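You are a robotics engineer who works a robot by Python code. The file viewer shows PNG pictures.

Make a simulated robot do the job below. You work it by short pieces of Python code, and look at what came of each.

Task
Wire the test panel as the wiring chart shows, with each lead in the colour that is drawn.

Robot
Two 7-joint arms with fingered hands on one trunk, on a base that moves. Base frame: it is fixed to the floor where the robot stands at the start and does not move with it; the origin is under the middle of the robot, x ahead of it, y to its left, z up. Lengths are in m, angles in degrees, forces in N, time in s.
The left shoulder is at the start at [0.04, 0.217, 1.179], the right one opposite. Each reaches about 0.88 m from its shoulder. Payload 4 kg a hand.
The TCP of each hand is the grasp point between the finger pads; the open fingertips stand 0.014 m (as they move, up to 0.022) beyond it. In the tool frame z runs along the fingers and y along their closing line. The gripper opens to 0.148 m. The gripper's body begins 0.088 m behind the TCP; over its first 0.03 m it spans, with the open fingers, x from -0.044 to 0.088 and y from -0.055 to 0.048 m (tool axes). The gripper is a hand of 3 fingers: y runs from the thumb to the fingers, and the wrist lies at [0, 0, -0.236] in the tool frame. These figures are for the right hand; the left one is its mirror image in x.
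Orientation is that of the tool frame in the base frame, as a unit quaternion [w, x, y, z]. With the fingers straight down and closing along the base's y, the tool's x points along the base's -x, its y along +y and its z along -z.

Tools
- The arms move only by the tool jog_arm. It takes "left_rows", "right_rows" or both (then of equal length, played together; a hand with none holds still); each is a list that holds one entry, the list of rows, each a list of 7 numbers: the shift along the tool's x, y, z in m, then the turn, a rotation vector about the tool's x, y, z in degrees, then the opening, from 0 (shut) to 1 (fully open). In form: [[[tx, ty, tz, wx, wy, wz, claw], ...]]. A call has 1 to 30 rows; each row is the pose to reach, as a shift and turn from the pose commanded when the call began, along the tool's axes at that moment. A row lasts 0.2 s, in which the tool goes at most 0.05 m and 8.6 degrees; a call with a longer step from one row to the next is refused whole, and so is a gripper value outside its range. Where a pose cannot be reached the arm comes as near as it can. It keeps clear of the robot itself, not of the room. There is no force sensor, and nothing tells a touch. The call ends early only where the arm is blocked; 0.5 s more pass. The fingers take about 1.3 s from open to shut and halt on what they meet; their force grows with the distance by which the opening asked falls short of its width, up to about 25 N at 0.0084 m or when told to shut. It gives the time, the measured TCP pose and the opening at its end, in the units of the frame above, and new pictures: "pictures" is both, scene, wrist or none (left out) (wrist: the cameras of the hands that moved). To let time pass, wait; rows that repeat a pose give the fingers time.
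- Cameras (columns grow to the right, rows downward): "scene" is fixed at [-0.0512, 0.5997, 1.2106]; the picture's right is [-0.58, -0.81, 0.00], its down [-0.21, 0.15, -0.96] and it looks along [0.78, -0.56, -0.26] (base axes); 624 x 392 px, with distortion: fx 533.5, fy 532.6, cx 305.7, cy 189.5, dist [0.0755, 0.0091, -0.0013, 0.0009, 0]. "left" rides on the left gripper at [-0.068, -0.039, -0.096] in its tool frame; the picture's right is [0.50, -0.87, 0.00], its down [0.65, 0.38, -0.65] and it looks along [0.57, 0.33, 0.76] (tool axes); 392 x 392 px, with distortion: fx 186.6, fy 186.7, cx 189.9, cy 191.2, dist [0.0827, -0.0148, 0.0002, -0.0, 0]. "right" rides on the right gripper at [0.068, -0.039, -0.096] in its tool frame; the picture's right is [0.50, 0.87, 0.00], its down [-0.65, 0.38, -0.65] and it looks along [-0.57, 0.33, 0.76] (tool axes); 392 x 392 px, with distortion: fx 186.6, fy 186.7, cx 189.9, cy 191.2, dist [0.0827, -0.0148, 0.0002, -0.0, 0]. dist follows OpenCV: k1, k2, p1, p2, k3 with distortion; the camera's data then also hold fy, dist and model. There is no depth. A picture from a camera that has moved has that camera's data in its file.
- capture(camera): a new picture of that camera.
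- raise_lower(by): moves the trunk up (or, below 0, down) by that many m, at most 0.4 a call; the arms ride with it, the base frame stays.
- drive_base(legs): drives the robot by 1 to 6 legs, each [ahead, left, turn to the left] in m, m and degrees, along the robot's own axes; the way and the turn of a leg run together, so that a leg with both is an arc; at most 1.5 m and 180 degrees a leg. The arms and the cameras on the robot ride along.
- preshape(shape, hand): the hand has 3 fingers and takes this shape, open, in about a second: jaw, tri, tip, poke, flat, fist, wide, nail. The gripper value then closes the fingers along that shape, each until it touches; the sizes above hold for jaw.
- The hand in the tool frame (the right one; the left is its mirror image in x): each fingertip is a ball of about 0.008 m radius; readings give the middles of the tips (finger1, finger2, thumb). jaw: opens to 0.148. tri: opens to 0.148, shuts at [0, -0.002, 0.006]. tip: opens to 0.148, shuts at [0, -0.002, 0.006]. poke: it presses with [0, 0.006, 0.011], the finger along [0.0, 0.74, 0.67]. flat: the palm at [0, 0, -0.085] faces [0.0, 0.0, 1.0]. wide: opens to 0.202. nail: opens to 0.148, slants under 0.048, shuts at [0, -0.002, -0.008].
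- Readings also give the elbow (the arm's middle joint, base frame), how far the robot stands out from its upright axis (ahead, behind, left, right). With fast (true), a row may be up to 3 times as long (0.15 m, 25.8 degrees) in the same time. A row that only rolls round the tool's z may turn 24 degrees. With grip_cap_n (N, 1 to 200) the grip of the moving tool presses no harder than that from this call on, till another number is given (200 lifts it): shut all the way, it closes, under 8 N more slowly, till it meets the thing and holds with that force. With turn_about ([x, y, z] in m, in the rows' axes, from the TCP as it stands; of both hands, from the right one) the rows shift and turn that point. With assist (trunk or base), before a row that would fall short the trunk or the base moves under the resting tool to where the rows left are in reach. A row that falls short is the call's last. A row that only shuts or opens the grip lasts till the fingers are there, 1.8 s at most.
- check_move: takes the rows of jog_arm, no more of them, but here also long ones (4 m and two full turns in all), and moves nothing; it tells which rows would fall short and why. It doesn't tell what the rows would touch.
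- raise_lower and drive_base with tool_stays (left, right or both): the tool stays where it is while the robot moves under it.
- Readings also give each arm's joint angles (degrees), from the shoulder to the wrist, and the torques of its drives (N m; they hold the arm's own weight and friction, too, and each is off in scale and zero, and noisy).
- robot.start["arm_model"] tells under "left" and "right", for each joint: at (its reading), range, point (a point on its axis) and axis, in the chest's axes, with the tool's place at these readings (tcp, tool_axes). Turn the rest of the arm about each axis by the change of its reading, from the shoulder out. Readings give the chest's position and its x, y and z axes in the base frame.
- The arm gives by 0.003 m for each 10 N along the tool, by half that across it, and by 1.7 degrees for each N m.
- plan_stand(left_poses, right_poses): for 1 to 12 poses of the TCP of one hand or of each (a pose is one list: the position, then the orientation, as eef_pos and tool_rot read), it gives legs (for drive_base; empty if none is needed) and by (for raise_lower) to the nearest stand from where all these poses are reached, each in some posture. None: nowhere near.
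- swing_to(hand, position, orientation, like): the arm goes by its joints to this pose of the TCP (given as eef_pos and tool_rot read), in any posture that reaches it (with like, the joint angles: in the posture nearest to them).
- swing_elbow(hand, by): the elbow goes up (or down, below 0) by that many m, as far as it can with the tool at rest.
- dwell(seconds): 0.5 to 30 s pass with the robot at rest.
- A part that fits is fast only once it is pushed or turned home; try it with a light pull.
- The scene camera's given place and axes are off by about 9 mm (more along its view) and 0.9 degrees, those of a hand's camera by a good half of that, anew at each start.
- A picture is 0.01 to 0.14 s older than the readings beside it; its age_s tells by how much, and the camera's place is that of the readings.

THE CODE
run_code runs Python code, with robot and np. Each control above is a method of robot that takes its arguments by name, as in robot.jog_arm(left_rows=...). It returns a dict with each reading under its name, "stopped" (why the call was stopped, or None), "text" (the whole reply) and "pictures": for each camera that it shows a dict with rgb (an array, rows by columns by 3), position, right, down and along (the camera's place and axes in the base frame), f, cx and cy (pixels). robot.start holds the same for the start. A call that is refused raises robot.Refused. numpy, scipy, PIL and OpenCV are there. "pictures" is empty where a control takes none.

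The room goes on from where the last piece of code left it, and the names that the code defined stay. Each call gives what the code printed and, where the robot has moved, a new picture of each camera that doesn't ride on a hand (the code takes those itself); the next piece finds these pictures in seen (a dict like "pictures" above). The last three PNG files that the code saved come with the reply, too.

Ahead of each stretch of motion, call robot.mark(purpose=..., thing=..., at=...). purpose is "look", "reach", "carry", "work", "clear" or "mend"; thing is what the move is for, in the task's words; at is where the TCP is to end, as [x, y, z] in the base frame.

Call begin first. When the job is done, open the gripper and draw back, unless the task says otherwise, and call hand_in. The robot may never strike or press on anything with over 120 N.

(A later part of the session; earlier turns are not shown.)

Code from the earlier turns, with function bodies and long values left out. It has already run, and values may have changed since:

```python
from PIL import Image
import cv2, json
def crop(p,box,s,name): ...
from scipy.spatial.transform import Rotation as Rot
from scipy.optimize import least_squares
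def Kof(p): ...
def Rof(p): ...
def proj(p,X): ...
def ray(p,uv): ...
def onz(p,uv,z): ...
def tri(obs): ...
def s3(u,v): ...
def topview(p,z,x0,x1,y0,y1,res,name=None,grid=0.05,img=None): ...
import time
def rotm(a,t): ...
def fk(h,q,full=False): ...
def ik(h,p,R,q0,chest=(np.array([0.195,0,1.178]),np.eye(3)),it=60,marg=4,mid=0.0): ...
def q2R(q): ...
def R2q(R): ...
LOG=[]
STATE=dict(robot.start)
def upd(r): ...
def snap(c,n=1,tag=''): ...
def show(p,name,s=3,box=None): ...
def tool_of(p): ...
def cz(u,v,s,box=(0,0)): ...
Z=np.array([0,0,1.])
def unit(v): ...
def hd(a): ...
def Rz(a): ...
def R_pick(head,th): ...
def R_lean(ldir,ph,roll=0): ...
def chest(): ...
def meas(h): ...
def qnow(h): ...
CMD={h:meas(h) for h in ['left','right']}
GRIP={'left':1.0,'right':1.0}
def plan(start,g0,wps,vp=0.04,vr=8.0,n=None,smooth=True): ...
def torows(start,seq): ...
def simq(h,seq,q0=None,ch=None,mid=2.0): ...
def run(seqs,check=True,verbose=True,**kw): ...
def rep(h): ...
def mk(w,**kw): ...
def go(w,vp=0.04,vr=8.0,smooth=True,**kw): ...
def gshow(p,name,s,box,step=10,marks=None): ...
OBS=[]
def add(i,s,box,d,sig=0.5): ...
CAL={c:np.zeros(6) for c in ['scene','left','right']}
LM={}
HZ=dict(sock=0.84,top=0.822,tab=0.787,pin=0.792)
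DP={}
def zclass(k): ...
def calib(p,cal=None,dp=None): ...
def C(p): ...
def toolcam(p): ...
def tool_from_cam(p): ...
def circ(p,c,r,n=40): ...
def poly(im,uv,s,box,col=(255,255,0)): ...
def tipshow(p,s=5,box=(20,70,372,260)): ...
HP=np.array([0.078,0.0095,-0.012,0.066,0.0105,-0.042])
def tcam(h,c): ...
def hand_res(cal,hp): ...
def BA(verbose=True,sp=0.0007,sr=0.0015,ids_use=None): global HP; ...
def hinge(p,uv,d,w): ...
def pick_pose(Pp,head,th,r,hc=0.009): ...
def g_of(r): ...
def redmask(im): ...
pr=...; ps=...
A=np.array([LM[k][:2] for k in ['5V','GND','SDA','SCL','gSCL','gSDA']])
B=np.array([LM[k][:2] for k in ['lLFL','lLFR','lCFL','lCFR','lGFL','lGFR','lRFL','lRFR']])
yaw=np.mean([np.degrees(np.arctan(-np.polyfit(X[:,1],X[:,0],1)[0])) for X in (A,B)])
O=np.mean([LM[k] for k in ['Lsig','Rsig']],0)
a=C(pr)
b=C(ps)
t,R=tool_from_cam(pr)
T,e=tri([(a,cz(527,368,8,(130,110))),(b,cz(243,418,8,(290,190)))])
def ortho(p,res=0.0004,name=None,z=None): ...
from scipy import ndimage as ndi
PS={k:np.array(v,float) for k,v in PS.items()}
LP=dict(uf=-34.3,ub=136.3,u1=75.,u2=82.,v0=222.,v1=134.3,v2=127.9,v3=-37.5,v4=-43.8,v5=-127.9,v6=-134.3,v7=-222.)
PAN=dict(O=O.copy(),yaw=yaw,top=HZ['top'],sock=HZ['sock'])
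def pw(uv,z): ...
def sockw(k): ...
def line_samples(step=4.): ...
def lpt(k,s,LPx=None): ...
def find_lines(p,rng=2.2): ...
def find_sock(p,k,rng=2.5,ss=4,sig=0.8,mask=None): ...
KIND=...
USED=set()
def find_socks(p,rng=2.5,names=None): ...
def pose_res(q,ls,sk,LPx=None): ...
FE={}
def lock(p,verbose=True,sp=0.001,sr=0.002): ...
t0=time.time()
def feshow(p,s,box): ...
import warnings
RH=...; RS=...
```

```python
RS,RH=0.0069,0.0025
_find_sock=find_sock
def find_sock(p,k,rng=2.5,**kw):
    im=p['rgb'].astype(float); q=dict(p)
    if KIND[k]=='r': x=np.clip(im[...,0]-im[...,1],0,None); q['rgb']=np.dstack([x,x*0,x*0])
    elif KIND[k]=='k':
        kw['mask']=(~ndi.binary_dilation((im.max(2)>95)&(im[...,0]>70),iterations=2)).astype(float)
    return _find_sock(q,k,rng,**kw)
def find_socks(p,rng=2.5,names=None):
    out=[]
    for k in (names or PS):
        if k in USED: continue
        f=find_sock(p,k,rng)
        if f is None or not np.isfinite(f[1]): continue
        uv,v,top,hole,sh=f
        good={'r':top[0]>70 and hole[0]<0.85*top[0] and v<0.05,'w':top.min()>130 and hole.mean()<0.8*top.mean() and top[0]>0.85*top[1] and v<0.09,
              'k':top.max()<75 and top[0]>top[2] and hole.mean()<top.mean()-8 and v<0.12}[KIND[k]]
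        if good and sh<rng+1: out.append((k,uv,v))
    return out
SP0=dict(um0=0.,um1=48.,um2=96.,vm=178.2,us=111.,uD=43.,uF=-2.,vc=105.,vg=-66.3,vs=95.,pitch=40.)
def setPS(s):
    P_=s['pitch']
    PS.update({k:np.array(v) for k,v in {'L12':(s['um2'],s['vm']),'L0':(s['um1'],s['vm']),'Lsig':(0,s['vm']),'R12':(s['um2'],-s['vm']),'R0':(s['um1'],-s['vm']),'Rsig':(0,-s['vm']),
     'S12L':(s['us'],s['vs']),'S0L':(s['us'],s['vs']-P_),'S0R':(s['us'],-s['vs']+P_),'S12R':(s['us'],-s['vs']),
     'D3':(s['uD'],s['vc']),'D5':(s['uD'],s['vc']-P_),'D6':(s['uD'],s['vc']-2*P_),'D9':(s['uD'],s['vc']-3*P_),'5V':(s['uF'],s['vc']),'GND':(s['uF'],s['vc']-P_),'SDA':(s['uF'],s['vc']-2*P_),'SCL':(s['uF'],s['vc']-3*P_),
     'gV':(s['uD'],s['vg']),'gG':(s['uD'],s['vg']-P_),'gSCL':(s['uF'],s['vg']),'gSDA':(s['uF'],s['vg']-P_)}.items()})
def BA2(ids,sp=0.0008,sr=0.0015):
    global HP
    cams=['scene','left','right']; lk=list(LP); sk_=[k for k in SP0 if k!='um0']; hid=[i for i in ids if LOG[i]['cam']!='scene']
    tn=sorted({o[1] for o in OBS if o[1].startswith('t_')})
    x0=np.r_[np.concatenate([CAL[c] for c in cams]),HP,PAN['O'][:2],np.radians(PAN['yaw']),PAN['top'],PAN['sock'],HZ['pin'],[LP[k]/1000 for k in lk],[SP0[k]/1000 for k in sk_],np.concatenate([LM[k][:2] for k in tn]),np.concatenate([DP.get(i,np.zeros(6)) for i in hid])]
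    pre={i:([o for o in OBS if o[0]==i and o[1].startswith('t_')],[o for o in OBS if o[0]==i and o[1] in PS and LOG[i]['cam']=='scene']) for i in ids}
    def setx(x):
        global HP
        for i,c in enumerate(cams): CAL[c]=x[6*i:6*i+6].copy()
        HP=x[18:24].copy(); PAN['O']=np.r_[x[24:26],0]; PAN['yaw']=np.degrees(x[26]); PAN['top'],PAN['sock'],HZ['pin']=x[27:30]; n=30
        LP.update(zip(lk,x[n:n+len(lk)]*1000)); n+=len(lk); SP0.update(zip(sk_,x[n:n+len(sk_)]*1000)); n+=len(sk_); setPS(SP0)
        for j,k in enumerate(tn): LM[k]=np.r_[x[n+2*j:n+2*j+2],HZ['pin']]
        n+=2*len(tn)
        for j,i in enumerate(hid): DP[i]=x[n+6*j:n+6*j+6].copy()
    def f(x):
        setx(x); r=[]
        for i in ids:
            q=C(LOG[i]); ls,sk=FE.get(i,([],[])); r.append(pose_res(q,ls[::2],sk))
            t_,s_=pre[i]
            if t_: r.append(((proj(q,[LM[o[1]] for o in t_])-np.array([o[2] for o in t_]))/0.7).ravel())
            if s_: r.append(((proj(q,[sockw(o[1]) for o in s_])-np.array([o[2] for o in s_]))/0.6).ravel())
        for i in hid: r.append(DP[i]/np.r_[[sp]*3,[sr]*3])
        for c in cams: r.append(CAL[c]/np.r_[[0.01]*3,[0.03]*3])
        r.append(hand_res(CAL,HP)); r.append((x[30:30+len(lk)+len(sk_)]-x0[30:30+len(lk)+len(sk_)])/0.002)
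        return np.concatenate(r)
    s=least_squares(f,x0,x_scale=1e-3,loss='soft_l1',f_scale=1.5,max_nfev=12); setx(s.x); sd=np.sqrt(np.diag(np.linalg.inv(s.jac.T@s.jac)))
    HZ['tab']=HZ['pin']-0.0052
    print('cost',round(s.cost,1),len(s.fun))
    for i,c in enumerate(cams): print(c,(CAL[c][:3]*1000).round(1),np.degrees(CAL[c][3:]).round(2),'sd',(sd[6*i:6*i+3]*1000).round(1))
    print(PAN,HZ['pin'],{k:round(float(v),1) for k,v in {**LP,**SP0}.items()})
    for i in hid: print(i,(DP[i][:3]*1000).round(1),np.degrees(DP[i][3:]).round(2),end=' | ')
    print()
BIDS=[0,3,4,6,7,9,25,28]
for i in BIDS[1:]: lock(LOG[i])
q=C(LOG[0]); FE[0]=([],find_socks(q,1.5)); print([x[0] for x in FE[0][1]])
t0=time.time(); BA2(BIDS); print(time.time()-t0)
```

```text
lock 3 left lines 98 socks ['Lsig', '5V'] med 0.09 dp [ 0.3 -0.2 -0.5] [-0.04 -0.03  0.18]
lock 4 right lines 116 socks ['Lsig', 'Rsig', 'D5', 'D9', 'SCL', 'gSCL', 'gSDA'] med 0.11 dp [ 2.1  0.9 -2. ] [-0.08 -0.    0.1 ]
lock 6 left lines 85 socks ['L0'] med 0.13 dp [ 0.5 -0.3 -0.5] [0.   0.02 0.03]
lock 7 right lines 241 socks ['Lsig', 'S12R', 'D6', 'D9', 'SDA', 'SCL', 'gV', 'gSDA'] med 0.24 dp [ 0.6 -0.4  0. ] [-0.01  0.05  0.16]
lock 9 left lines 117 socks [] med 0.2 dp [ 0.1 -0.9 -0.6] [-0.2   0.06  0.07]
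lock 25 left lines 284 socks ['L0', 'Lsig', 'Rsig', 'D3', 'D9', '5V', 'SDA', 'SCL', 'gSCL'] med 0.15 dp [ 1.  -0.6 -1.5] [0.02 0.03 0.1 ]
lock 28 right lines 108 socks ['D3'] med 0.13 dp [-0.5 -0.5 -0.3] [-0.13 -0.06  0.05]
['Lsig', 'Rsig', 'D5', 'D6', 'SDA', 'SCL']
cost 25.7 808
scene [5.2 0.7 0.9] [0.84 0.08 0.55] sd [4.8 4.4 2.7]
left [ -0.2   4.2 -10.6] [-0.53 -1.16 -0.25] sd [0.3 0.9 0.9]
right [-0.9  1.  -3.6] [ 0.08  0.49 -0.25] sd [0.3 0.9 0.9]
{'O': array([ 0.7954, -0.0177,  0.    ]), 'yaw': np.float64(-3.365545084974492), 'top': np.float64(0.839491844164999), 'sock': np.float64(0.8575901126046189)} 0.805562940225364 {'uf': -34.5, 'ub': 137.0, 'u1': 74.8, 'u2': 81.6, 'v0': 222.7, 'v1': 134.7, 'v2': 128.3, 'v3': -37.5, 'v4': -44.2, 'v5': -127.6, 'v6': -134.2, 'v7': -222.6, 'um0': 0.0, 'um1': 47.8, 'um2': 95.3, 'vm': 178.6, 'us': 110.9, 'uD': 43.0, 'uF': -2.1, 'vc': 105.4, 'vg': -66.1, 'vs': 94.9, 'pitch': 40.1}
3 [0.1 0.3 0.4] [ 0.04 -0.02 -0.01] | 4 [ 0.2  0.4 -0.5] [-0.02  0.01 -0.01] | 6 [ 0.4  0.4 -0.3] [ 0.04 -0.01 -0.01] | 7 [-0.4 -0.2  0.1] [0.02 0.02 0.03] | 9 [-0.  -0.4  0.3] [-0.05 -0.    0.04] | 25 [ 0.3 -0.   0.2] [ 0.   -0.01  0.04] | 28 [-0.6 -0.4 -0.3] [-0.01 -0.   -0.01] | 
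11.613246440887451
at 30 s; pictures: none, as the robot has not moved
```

```python
PL=dict(rb=0.0055,Lb=0.026,rp=0.0015,Lp=0.016,Lr=0.007)   # s measured from the body's rear face toward the pin
STB=PL['Lb']+PL['Lp']-PL['rp']
def plug_overlay(im,q,r0,d,s,box,col=(255,255,0)):
    box=np.array(box); a=unit(np.cross(d,r0-q['position'])); b=np.cross(d,a); t=np.linspace(0,2*np.pi,36)
    ring=lambda s_,r: proj(q,r0+s_*d+r*(np.outer(np.cos(t),a)+np.outer(np.sin(t),b)))
    for s_,r in [(0,PL['rb']),(PL['Lb'],PL['rb']),(-PL['Lr'],0.0028)]: poly(im,ring(s_,r),s,box,col)
    for sg in (1,-1):
        poly(im,proj(q,[r0+sg*PL['rb']*a,r0+PL['Lb']*d+sg*PL['rb']*a]),s,box,col)
        poly(im,proj(q,[r0+PL['Lb']*d+sg*PL['rp']*a,r0+STB*d+sg*PL['rp']*a]),s,box,col)
    poly(im,circ(q,r0+STB*d,PL['rp']),s,box,col); return im
def in_tool(p,h,ptool):
    """camera of picture p expressed in hand h's tool frame (ptool: a simultaneous picture of hand h)"""
    if p['cam']==h: return toolcam(p)
    t,R=tool_from_cam(ptool); q=C(p); q['position']=R.T@(q['position']-t); q['right'],q['down'],q['along']=(R.T@Rof(C(p))).T; return q
def fit_plug(obs,r0,d,pri=None,verbose=True):
    """obs: (camera in the wanted frame, s or 'axis', uv, sigma); pri(r0,d)->residuals"""
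    d=unit(d); e1=unit(np.cross(d,[0.9,0.3,0.1])); e2=np.cross(d,e1)
    def un(x): return x[:3],unit(d+x[3]*e1*20+x[4]*e2*20)
    def f(x):
        r_,d_=un(x); r=[]
        for q,s_,uv,sg in obs:
            if isinstance(s_,str):
                a,b=proj(q,[r_,r_+0.04*d_]); n=unit([-(b-a)[1],(b-a)[0]]); r.append((np.array(uv)-a)@n/sg)
            else: r+=list((proj(q,r_+s_*d_)[0]-uv)/sg)
        return np.r_[r,pri(r_,d_) if pri else []]
    s=least_squares(f,np.r_[r0,0,0],x_scale=1e-3); r_,d_=un(s.x); cov=np.linalg.inv(s.jac.T@s.jac)
    J=np.c_[np.eye(3),STB*20*e1,STB*20*e2]; sdt=np.sqrt(np.linalg.eigvalsh(J@cov@J.T)[-1])
    if verbose: print('rear',(r_*1000).round(1),'d',d_.round(3),'phi',np.degrees(np.arccos(d_[2])).round(1),'tipball',((r_+STB*d_)*1000).round(1),'sd',round(sdt*1000,2),'res',s.fun.round(1))
    return r_,d_
def contact_prior(h,st=None,sg=0.0007):
    T=np.array((st or STATE)[h+'_fingertips'])
    def pri(r,d):
        D=[np.linalg.norm(np.cross(t-r,d)) for t in T]
        return np.array([(D[0]-D[1])/sg,(D[2]-(D[0]+D[1])/2)/(2*sg)])
    return pri
print([(p['id'],p['cam'],p['tag']) for p in LOG[9:]])
PLUG={}
pL=LOG[14]; tc=toolcam(pL); b=(130,115)
PLUG['left']=fit_plug([(tc,STB,cz(744,301,9,b),0.4),(tc,0.0,cz(449,628,9,b),0.5),(tc,-0.007,cz(397,686,9,b),0.7)],[0,0.01,0],[0,-0.7,0.7],contact_prior('left'))
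pR=LOG[28]; tc2=toolcam(pR); b=(130,110); sc=in_tool(LOG[29],'right',pR)
PLUG['right']=fit_plug([(tc2,STB,cz(528,368,8,b),0.4),(tc2,0.0,cz(443,641,8,b),0.5),(sc,STB,cz(243,418,8,(290,190)),0.7)],[0,0,-0.008],[0.2,0.1,0.9],contact_prior('right'))
bl=(165,138,225,205); br=(165,145,215,212)
Image.fromarray(np.hstack([plug_overlay(gshow(pL,None,14,bl),tc,*PLUG['left'],14,bl),plug_overlay(gshow(pR,None,14,br),tc2,*PLUG['right'],14,br)])).save('a.png')
```

```text
[(9, 'left', 'hover1'), (10, 'scene', 'hover1'), (11, 'left', 'down1'), (12, 'scene', 'down1'), (13, 'left', 'shut1'), (14, 'left', 'lift1'), (15, 'scene', 'lift1'), (16, 'left', 'hang1'), (17, 'right', 'hang1'), (18, 'scene', 'hang1'), (19, 'right', 'hang'), (20, 'right', 'hang'), (21, 'right', 'hang'), (22, 'right', 'hang'), (23, 'right', 'hang'), (24, 'scene', 'hang'), (25, 'left', 'hang'), (26, 'right', 'round'), (27, 'scene', 'round'), (28, 'right', 'shutR'), (29, 'scene', 'shutR')]
rear [ 0.1 12.8  1.4] d [-0.005 -0.725  0.688] phi 46.5 tipball [ -0.1 -16.6  29.3] sd 0.91 res [-0.   0.   0.2 -0.2 -0.3  0.3  0.   0. ]
rear [-1.5 -2.6 -5.7] d [0.164 0.136 0.977] phi 12.3 tipball [ 5.1  2.9 33.9] sd 0.66 res [ 0.2 -0.2 -0.2  0.5 -1.5  0.4 -0.6 -0. ]
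at 30 s; pictures: a.png
```

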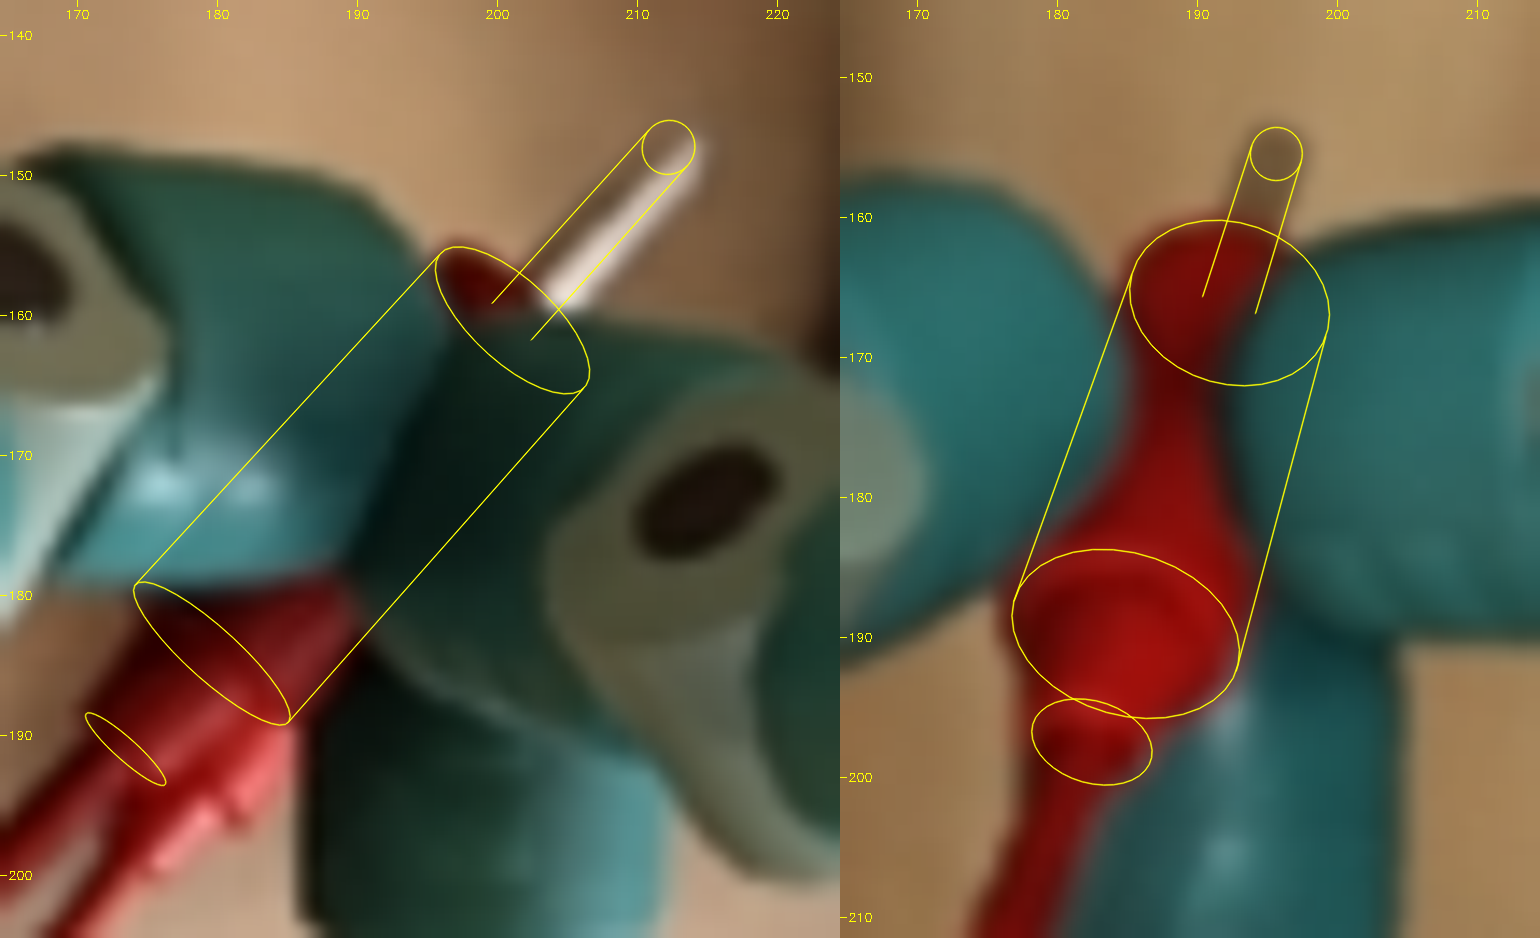

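```python
PL['rb']=0.006
def align(Rref,d,to=-Z):
    a=Rref@d; ax=np.cross(a,to); s=np.linalg.norm(ax)
    return Rref if s<1e-9 else Rot.from_rotvec(ax/s*np.arctan2(s,a@to)).as_matrix()@Rref
def tip_pose(h,tipw,Rref):
    r0,d=PLUG[h]; R=align(Rref,d); return np.array(tipw)-R@(r0+STB*d),R
pl_,Rl_=tip_pose('left',sockw('S12R')+[0,0,0.014],R_lean(130,46))
pr_,Rr_=tip_pose('right',[0.85,-0.265,0.895],R_lean(215,13,-120))
print(pl_,pr_)
wl=[([0.76,0.01,1.04],None,None),(pl_+[0,0,0.04],Rl_,None),(pl_,None,None)]
wr=[([0.72,-0.09,0.93],Rr_,None),([0.82,-0.24,0.94],None,None),(pr_,None,None)]
s=mk({'left':wl,'right':wr},vp=0.025)
for h in s:
    q,w=simq(h,s[h]); print(h,len(s[h]),w,q[-1].round(0))
D=np.array([a[0]-b[0] for a,b in zip(s['left'],s['right'])]); print(np.linalg.norm(D,axis=1).round(3)); print(np.linalg.norm(D[:,:2],axis=1).round(3))
```

```text
[ 0.8942 -0.1115  0.9038] [ 0.8481 -0.2647  0.9293]
left 18 0.003370776820755301 [  63.    4.  -59.   67. -146.   66.  163.]
right 18 0.001295156445748918 [  94.   39. -102.   75. -111.   83.   37.]
[0.213 0.2   0.188 0.177 0.167 0.159 0.152 0.147 0.144 0.141 0.14  0.139 0.141 0.143 0.146 0.151 0.158 0.162]
[0.064 0.07  0.077 0.084 0.091 0.098 0.105 0.11  0.116 0.121 0.126 0.131 0.136 0.141 0.146 0.151 0.157 0.16 ]
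at 30 s; pictures: none, as the robot has not moved
```

```python
def hand_spheres(h,g=0.0):
    sg=1 if h=='right' else -1; rt=max(0.011,0.008+0.074*g); k=rt-0.011; S_=[]
    for u in [np.array([0.866,0.5,0]),np.array([-0.866,0.5,0]),np.array([0,-1.,0])]:
        ch=[(rt,0.004,0.009),(0.028+0.85*k,-0.013,0.0105),(0.046+0.45*k,-0.043,0.012),(0.034,-0.085,0.012)]
        for a,b in zip(ch,ch[1:]):
            for f in (0,0.33,0.66): r,z,R=np.array(a)*(1-f)+np.array(b)*f; S_.append([*(u*r+[0,0,z]),R])
    S_+=[[0,0,-0.11,0.048],[0,0,-0.16,0.036],[0,0,-0.2,0.042],[0,0,-0.236,0.05],[0.068*sg,-0.039,-0.106,0.022],[0.05*sg,-0.029,-0.125,0.02]]
    return np.array(S_)
def wsph(h,p,R,g):
    S_=hand_spheres(h,g); return np.c_[S_[:,:3]@R.T+p,S_[:,3]]
def sdist(A,B): return (np.linalg.norm(A[:,None,:3]-B[None,:,:3],axis=2)-A[:,3:4]-B[None,:,3]).min()
def env_clear(S_):
    """clearance to bench, panel (with posts), inserted plugs, wall"""
    c=(S_[:,:3]-PAN['O'])@Rz(PAN['yaw']); out={'tab':(S_[:,2]-S_[:,3]-HZ['tab'])[S_[:,0]+S_[:,3]>0.51].min(initial=1),'wall':(1.115-S_[:,0]-S_[:,3]).min()}
    dx=np.maximum(np.maximum(-0.044-c[:,0],c[:,0]-0.145),0); dy=np.maximum(np.abs(c[:,1])-0.231,0); dz=np.maximum(S_[:,2]-PAN['top'],0); best=(np.sqrt(dx**2+dy**2+dz**2)-S_[:,3]).min(); nm='panel'
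    for k in PS:
        w=sockw(k); top=w[2]+(0.034 if k in USED else 0)
        d=(np.hypot(np.maximum(np.linalg.norm(S_[:,:2]-w[:2],axis=1)-0.0065,0),np.maximum(S_[:,2]-top,0))-S_[:,3]).min()
        if d<best: best,nm=d,k
    out[nm]=best; return {k:round(float(v),4) for k,v in out.items()}
def audit(s,quiet=False):
    n=max(len(x) for x in s.values()); full={h:(list(s[h])+[s[h][-1]]*(n-len(s[h])) if h in s else [(CMD[h][0],CMD[h][1],GRIP[h])]*n) for h in CMD}
    W={h:[wsph(h,*x) for x in full[h]] for h in full}; hh=np.array([sdist(a,b) for a,b in zip(W['left'],W['right'])]); tt=np.array([np.linalg.norm(a[0]-b[0]) for a,b in zip(full['left'],full['right'])])
    print('rows',n,'hand-hand',hh.min().round(3),'at',hh.argmin(),'tcp sep max',tt.max().round(3))
    for h in s:
        E=[env_clear(x) for x in W[h]]; m=min(((v,k,i) for i,e in enumerate(E) for k,v in e.items())); q,w=simq(h,s[h]); print(' ',h,'env',m,'ik',round(w,1),q[-1].round(0))
wl=[([0.74,0.05,1.07],None,None),(pl_+[-0.01,0.01,0.045],Rl_,None),(pl_,None,None)]
wr=[([0.72,-0.09,0.93],Rr_,None),([0.82,-0.24,0.945],None,None),(pr_,None,None)]
s={'left':plan(CMD['left'],0,wl,n=21),'right':plan(CMD['right'],0,wr,n=17)}; audit(s)
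robot.mark(purpose='carry',thing='red lead to supply +12 (right)',at=list(pl_))
run(s)
def look(tag,cams=('left','right','scene'),n=3):
    out={c:snap(c,n,tag) for c in cams}
    for c in cams:
        if c!='scene': lock(out[c]); print('   cam pose - CMD',((tool_from_cam(out[c])[0]-CMD[c][0])*1000).round(1))
    return out
V=look('hov1')
Image.fromarray(np.hstack([V['left']['rgb'],V['right']['rgb']])).resize((1960,980),Image.BICUBIC).save('a.png')
```

```text
rows 21 hand-hand 0.076 at 3 tcp sep max 0.214
  left env (0.0274, 'S12R', 20) ik 0.0 [  62.    4.  -58.   67. -147.   66.  163.]
  right env (0.0673, 'Rsig', 11) ik 0.0 [  94.   39. -102.   75. -111.   83.   37.]
left t 35.2 pos [ 0.8948 -0.1138  0.9046] err mm [ 0.6 -2.3  0.8] deg [-0.1 -0.1  0.1] gap 0.0136 
   q [66.1, 6.8, -66.9, 69.3, -141.6, 60.8, 170.6] tips [[-0.0103, 0.0016, 0.0027], [0.01, 0.0013, 0.0021], [-0.0005, -0.0041, 0.0003]]
right t 35.2 pos [ 0.849  -0.265   0.9296] err mm [ 0.9 -0.3  0.3] deg [-0.  -0.2 -0.1] gap 0.0183 
   q [86.3, 40.2, -86.5, 77.7, -124.0, 93.6, 34.4] tips [[0.0081, 0.0044, 0.002], [-0.0077, 0.0057, 0.0018], [0.0004, -0.013, 0.0035]]
lock 30 left lines 107 socks [] med 0.18 dp [-0.2 -0.7  0. ] [-0.13  0.05 -0.01]
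   cam pose - CMD [ 1.1 -1.1 -0.3]
lock 31 right lines 203 socks ['SDA', 'gSCL'] med 0.28 dp [ 0.7 -0.7 -0.3] [0.01 0.03 0.05]
   cam pose - CMD [ 0.7 -0.8 -0.6]
at 35 s; pictures: scene, a.png
```

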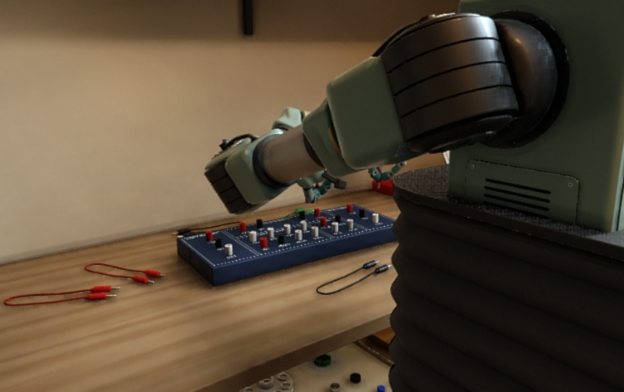

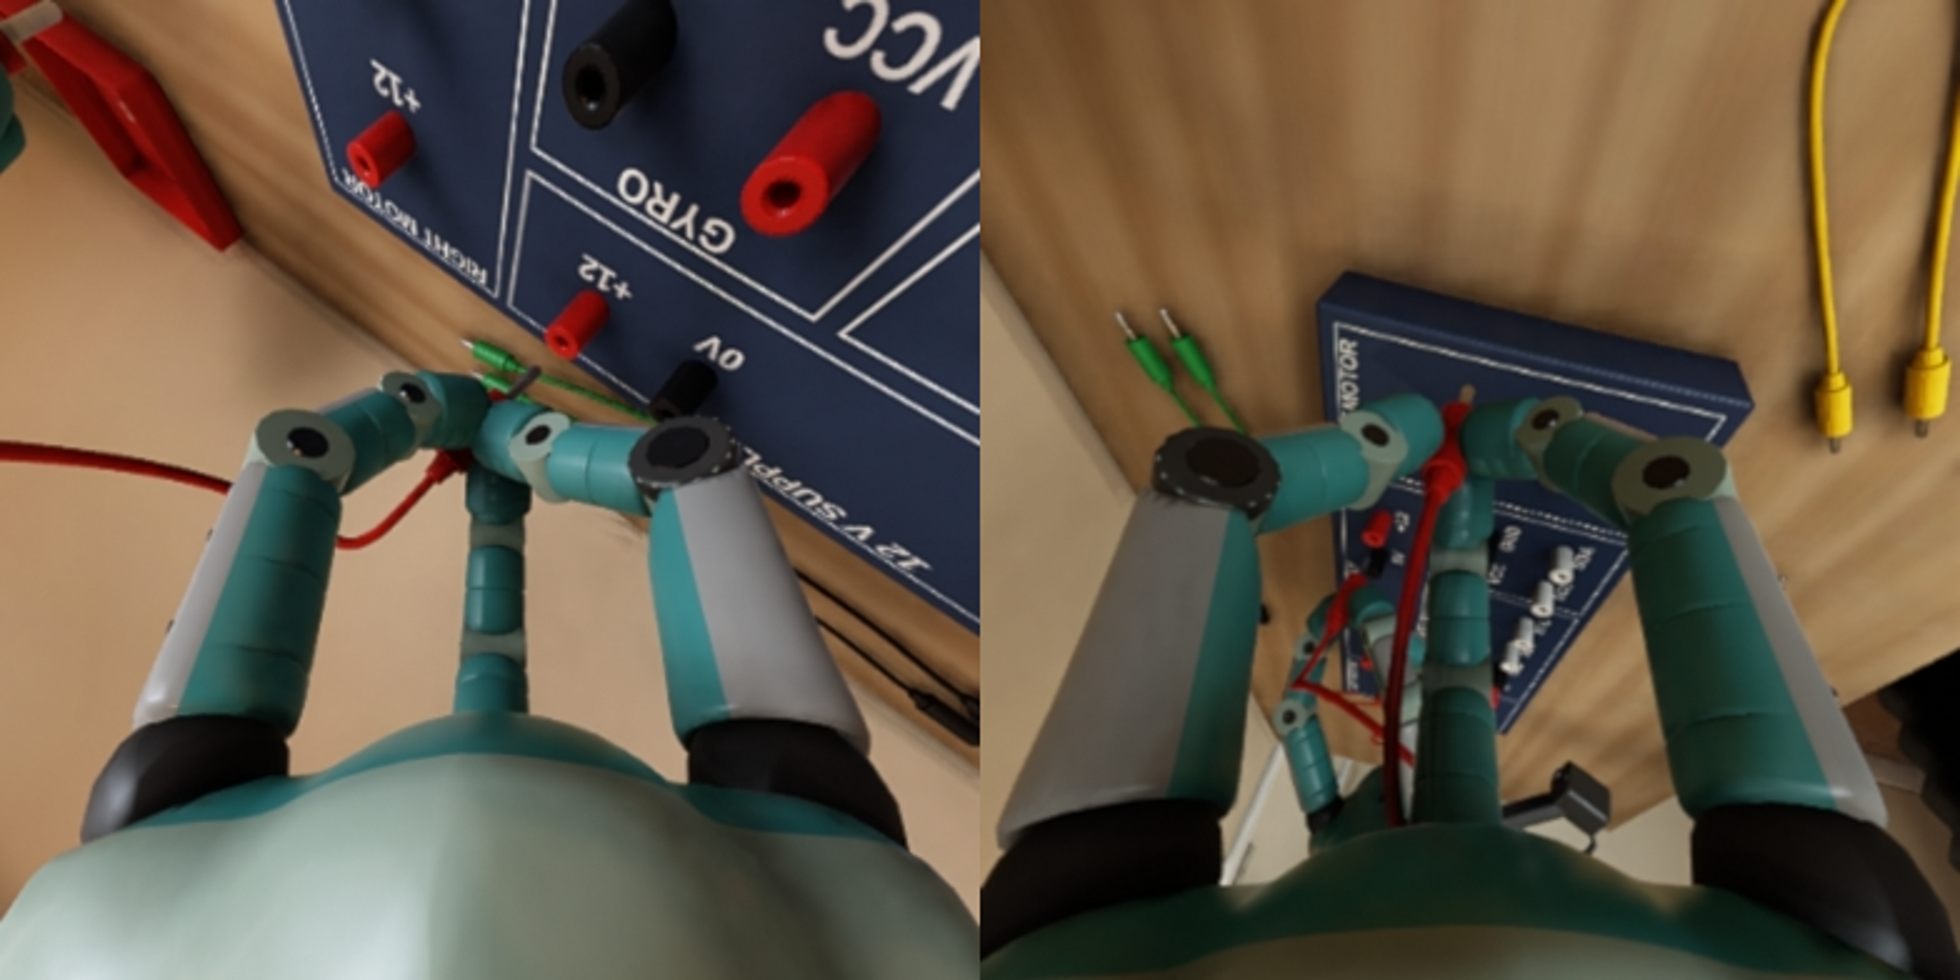

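```python
def plug_world(h,p):
    t,R=tool_from_cam(p); r0,d=PLUG[h]; return t+R@r0,R@d
def sock_overlay(im,q,k,s,box,col=(0,255,255)):
    t=np.linspace(0,2*np.pi,36); c=sockw(k)
    for r in (RS,RH): poly(im,proj(q,c+r*np.c_[np.cos(t),np.sin(t),0*t]),s,np.array(box),col)
BOX={}
def insview(V,h,k,cams=None,name='a.png',size=760,over=True,pad=9):
    r0,d=plug_world(h,V[h]); ims=[]
    for c in cams or list(V):
        q=C(V[c]); pts=[r0-0.008*d,r0+STB*d]+([sockw(k)] if k else []); cc=(np.array(pts)-q['position'])@Rof(q)
        if cc[:,2].min()<0.02: continue
        uv=proj(q,pts); m=(uv.min(0)+uv.max(0))/2; w=int(max((uv.max(0)-uv.min(0)).max()/2+pad,14)); 
        if not(-10<m[0]<V[c]['rgb'].shape[1]+10 and -10<m[1]<402) or w>100: continue
        box=(int(m[0])-w,int(m[1])-w,int(m[0])+w,int(m[1])+w); s=max(size//(2*w),1)
        im=gshow(V[c],None,s,box,step=5 if s>12 else 10)
        if over:
            plug_overlay(im,q,r0,d,s,box)
            if k: sock_overlay(im,q,k,s,box)
        x0=sum(i.shape[1] for i in ims); BOX[c]=(s,box,x0); can=np.zeros((size,size,3),np.uint8); can[:im.shape[0],:im.shape[1]]=im[:size,:size]; cv2.putText(can,c,(30,size-8),0,0.6,(255,255,255),1); ims.append(can)
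    Image.fromarray(np.hstack(ims)).save(name); print(dict(BOX))
def px(c,x,y):
    s,box,x0=BOX[c]; return cz(x-x0,y,s,box)
insview(V,'left','S12R',['left','right'],size=900)
insview(V,'left','S12R',['left','right'],'b.png',size=900,over=False)
```

```text
{'left': (12, (162, 128, 234, 200), 0), 'right': (16, (121, 207, 175, 261), 900)}
{'left': (12, (162, 128, 234, 200), 0), 'right': (16, (121, 207, 175, 261), 900)}
at 35 s; pictures: a.png, b.png
```

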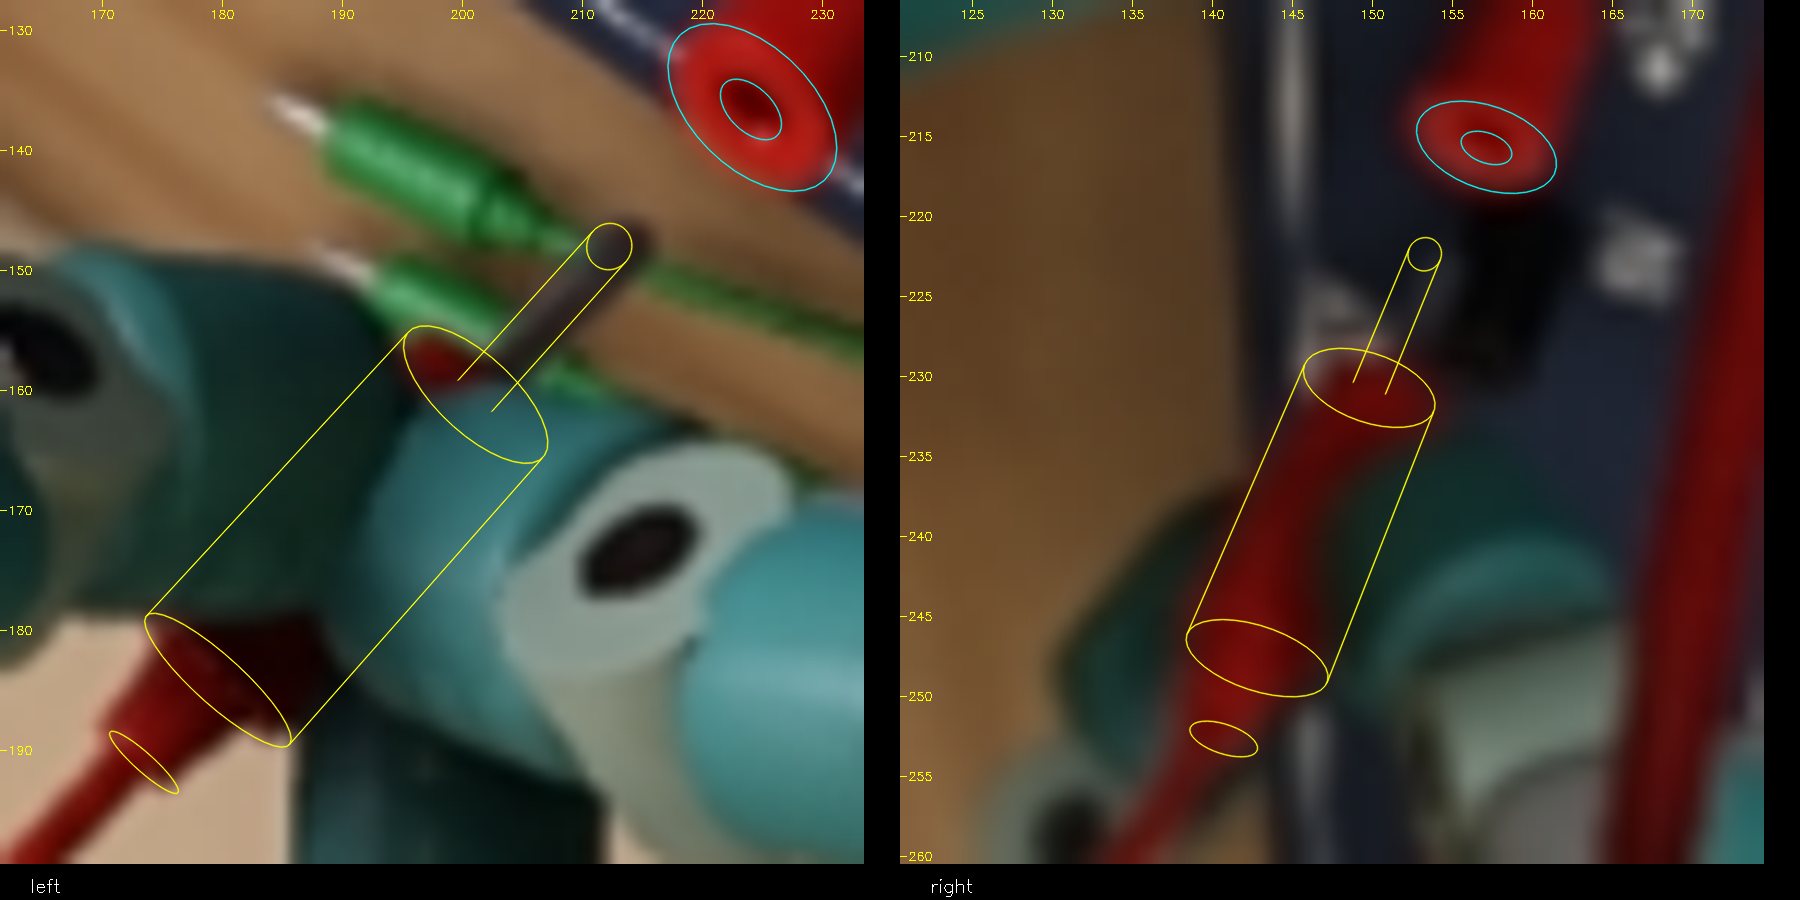

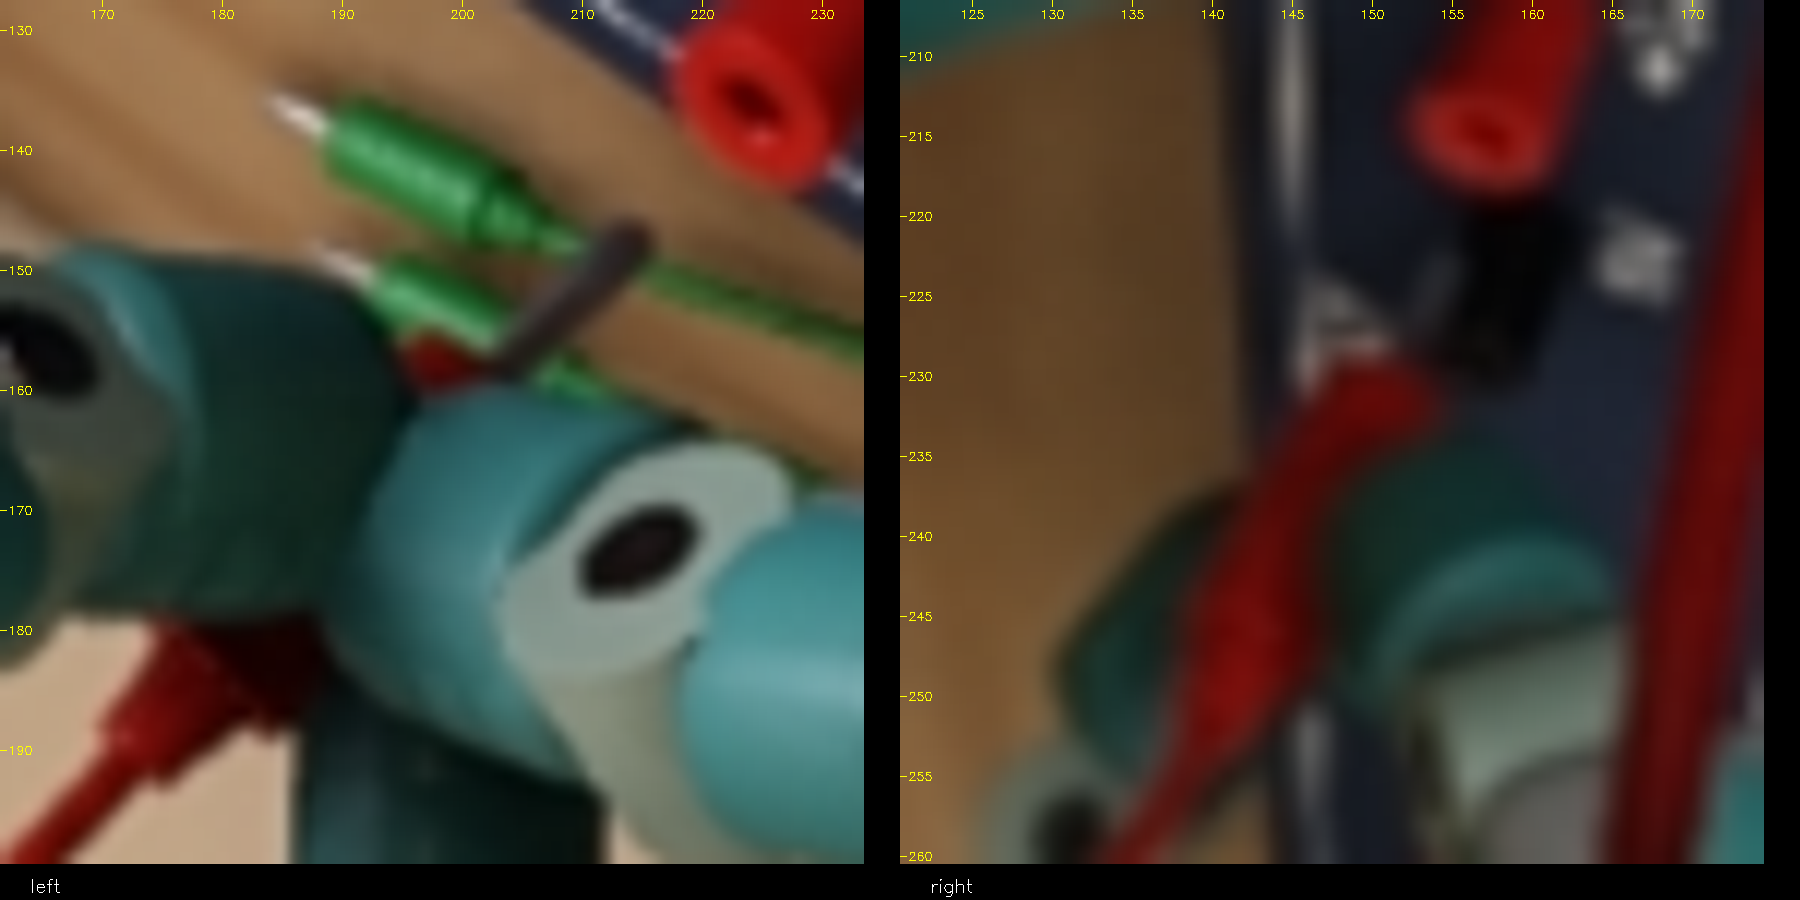

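```python
PL.update(rp=0.0019,rb=0.0058); STB=0.0402
for c in ['left','right']:
    f=find_sock(C(V[c]),'S12R'); print(c,f[0],f[1],proj(C(V[c]),sockw('S12R')))
def pin_to(p,k,uv=None):
    """turn the camera a hair so that the target socket falls where it is seen"""
    q=C(p)
    if uv is None: uv=find_sock(q,k)[0]
    a=ray(q,uv)[0]; b=unit(sockw(k)-q['position']); dR=Rot.from_rotvec(np.cross(a,b)); dp=DP.get(p['id'],np.zeros(6)).copy()
    if np.linalg.norm(np.cross(a,b))*np.linalg.norm(sockw(k)-q['position'])>0.002: print('pin_to: large, skipped'); return
    dp[:3]+=np.cross(np.cross(a,b),b)*np.linalg.norm(sockw(k)-q['position']); DP[p['id']]=dp
    print(p['cam'],'socket residual',(proj(C(p),sockw(k))[0]-uv).round(2))
for c in ['left','right']: pin_to(V[c],'S12R')
tl=toolcam(V['left']); tr=in_tool(V['right'],'left',V['left'])
obsL=[(tl,STB,px('left',625,250),0.25),(tl,0,px('left',208,682),0.5),(tl,-0.007,px('left',133,757),0.6),(tl,'axis',px('left',530,350),0.3),
      (tr,PL['Lb'],px('right',1385,398),0.5),(tr,'axis',px('right',1437,285),0.4),(tr,0,px('right',1245,662),0.7),(tr,'axis',px('right',1205,745),0.5)]
PLUG['left']=fit_plug(obsL,*PLUG['left'],contact_prior('left',sg=0.0012))
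def offs(V,h,k):
    r0,d=plug_world(h,V[h]); e=r0+STB*d-sockw(k); print('tip ball - hole (mm)',(e*1000).round(2),'tilt',np.degrees(d[:2]).round(1)); return e,d
offs(V,'left','S12R')
insview(V,'left','S12R',['left','right'],size=700)
```

```text
left [224.0599 136.7583] 0.06661632476293733 [[224.0232 136.609 ]]
right [156.7406 215.3237] 0.011807359454041693 [[157.1257 215.7218]]
left socket residual [-0. -0.]
right socket residual [0. 0.]
rear [-0.2 13.2  1. ] d [-0.013 -0.775  0.631] phi 50.8 tipball [ -0.7 -18.   26.4] sd 0.43 res [ 0.4 -0.2 -0.   0.2 -0.4  0.8  0.2 -0.7 -0.1  0.2  0.5 -0.6 -0.1 -0.6 -0.2]
tip ball - hole (mm) [-1.35  0.53 14.63] tilt [-3.   2.7]
{'left': (9, (161, 128, 233, 200), 0), 'right': (12, (121, 207, 175, 261), 700)}
at 35 s; pictures: a.png
```

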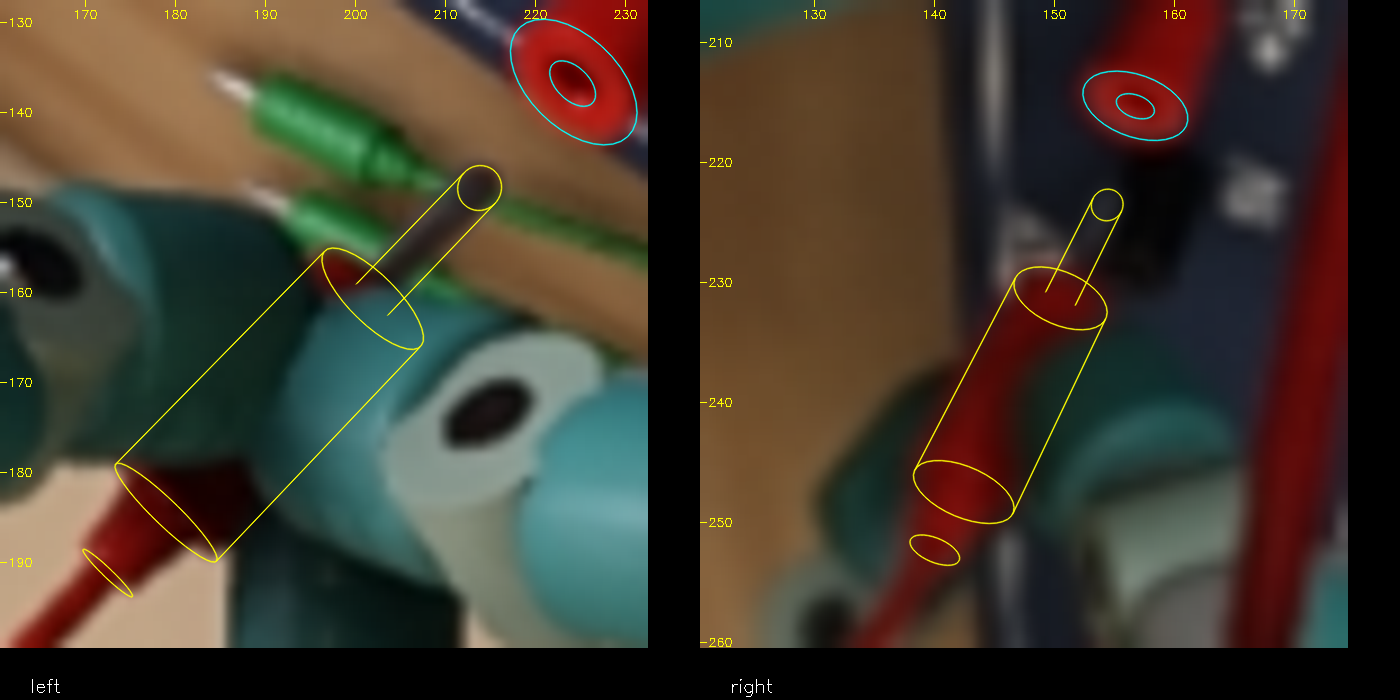

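```python
def aim(V,h,k,height,tilt=True):
    r0,d=plug_world(h,V[h]); tip=r0+STB*d; t,R=tool_from_cam(V[h]); dR=align(np.eye(3),d) if tilt else np.eye(3)
    t2=sockw(k)+[0,0,height]+dR@(t-tip); p0,R0=CMD[h]
    return p0+(t2-t),dR@R0
pa,Ra=aim(V,'left','S12R',0.0035)
p0=CMD['left'][0]
s={'left':plan(CMD['left'],0,[(pa+[0,0,0.004],Ra,None),(pa,None,None)],vp=0.004)}; audit(s)
robot.mark(purpose='carry',thing='red lead to supply +12 (right)',at=list(pa))
run(s)
V=look('near1',('left','right'))
offs(V,'left','S12R')
insview(V,'left','S12R',['left','right'],size=700)
```

```text
rows 5 hand-hand 0.079 at 0 tcp sep max 0.165
  left env (0.0159, 'S12R', 4) ik 0.0 [  58.    5.  -56.   69. -149.   61.  163.]
left t 36.6 pos [ 0.895  -0.1111  0.8937] err mm [ 1.1 -0.5  1.6] deg [ 0.  -0.1  0.2] gap 0.0136 
   q [62.3, 7.9, -65.4, 71.2, -143.8, 55.9, 171.7] tips [[-0.0103, 0.0016, 0.0027], [0.01, 0.0013, 0.0021], [-0.0005, -0.0041, 0.0003]]
lock 33 left lines 114 socks [] med 0.17 dp [ 1.4 -0.3  0.4] [-0.08  0.01 -0.03]
   cam pose - CMD [ 0.9 -0.4 -0.1]
lock 34 right lines 197 socks ['gSCL'] med 0.27 dp [ 0.6 -0.8 -0.5] [0.04 0.02 0.04]
   cam pose - CMD [ 0.8 -1.2 -0.3]
tip ball - hole (mm) [-0.17  0.92  3.8 ] tilt [-0.1  0.2]
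{'left': (10, (161, 136, 225, 200), 0), 'right': (14, (126, 207, 174, 255), 700)}
at 37 s; pictures: scene, a.png
```

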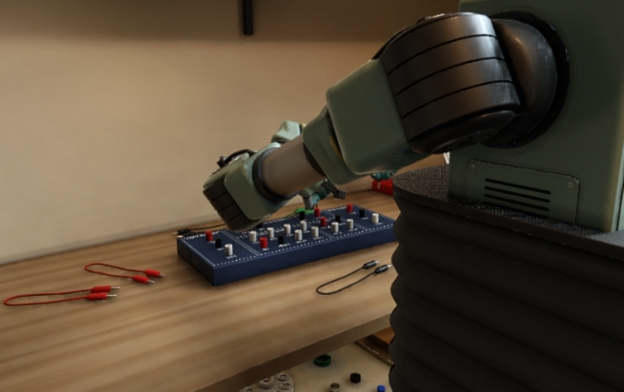

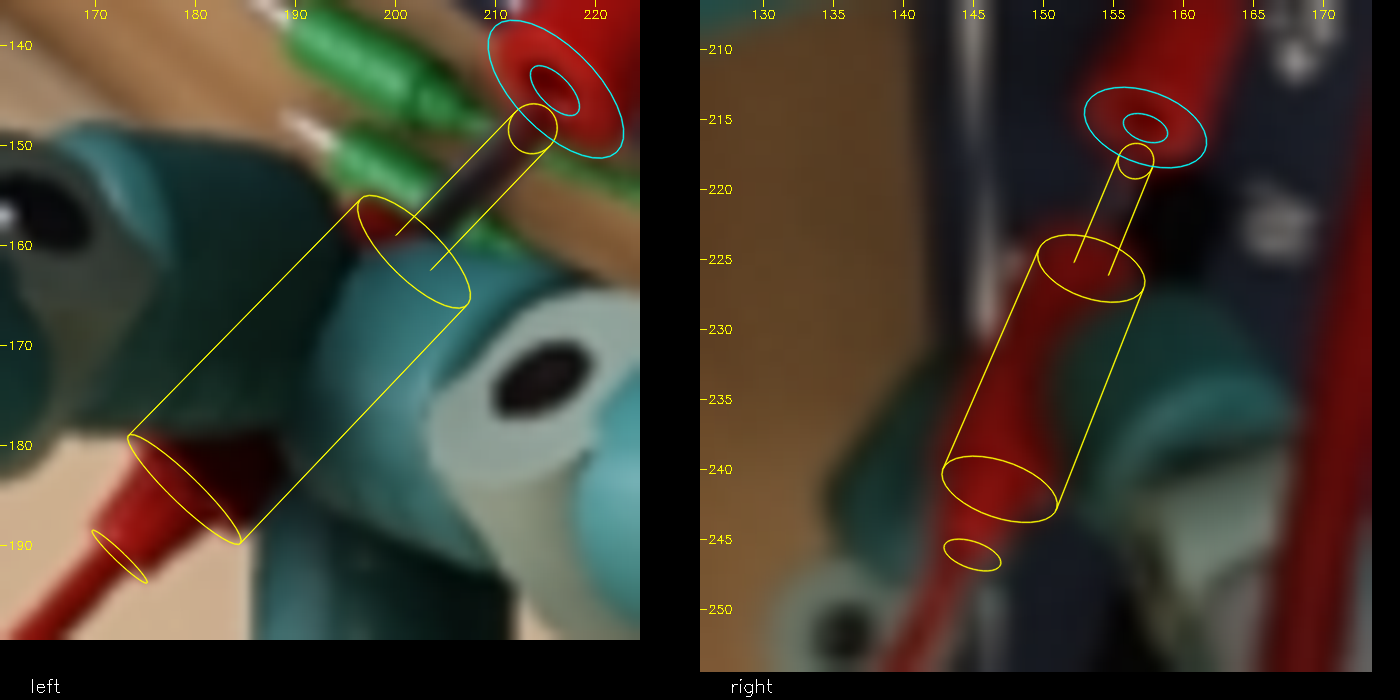

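```python
pa,Ra=aim(V,'left','S12R',0.003,tilt=False)
robot.mark(purpose='work',thing='red lead into supply +12 (right)',at=list(pa-[0,0,0.017]))
tq0=np.array(STATE['left_joint torques'])
run({'left':[(pa-[0,0,dz],Ra,0) for dz in (0,0.001,0.003,0.005,0.007)]})
print(tq0,STATE['left_joint torques'])
V=look('in1',('left','right'))
offs(V,'left','S12R')
insview(V,'left','S12R',['left','right'],size=700)
```

```text
left t 37.8 pos [ 0.8951 -0.1129  0.8867] err mm [ 1.  -1.4  2.4] deg [-0.2 -0.1  0.1] gap 0.0136 
   q [61.7, 7.5, -65.2, 70.4, -143.9, 55.0, 171.3] tips [[-0.0103, 0.0016, 0.0027], [0.01, 0.0013, 0.0021], [-0.0005, -0.0041, 0.0003]]
[20.14 -0.66  4.39  3.19 -0.17 -0.61  0.02] [18.78, -1.15, 3.83, 2.36, 0.12, -0.03, -0.05]
lock 35 left lines 118 socks [] med 0.17 dp [-0.4 -0.9  0.3] [-0.11 -0.01 -0.01]
   cam pose - CMD [ 1.3 -0.5  1.2]
lock 36 right lines 199 socks ['gSCL'] med 0.27 dp [ 0.1  0.6 -1.2] [-0.04  0.06  0.03]
   cam pose - CMD [ 0.7 -1.  -0.2]
tip ball - hole (mm) [ 0.37 -0.15 -2.77] tilt [-0.   0.1]
{'left': (11, (162, 140, 222, 200), 0), 'right': (15, (129, 205, 173, 249), 700)}
at 38 s; pictures: scene, a.png
```

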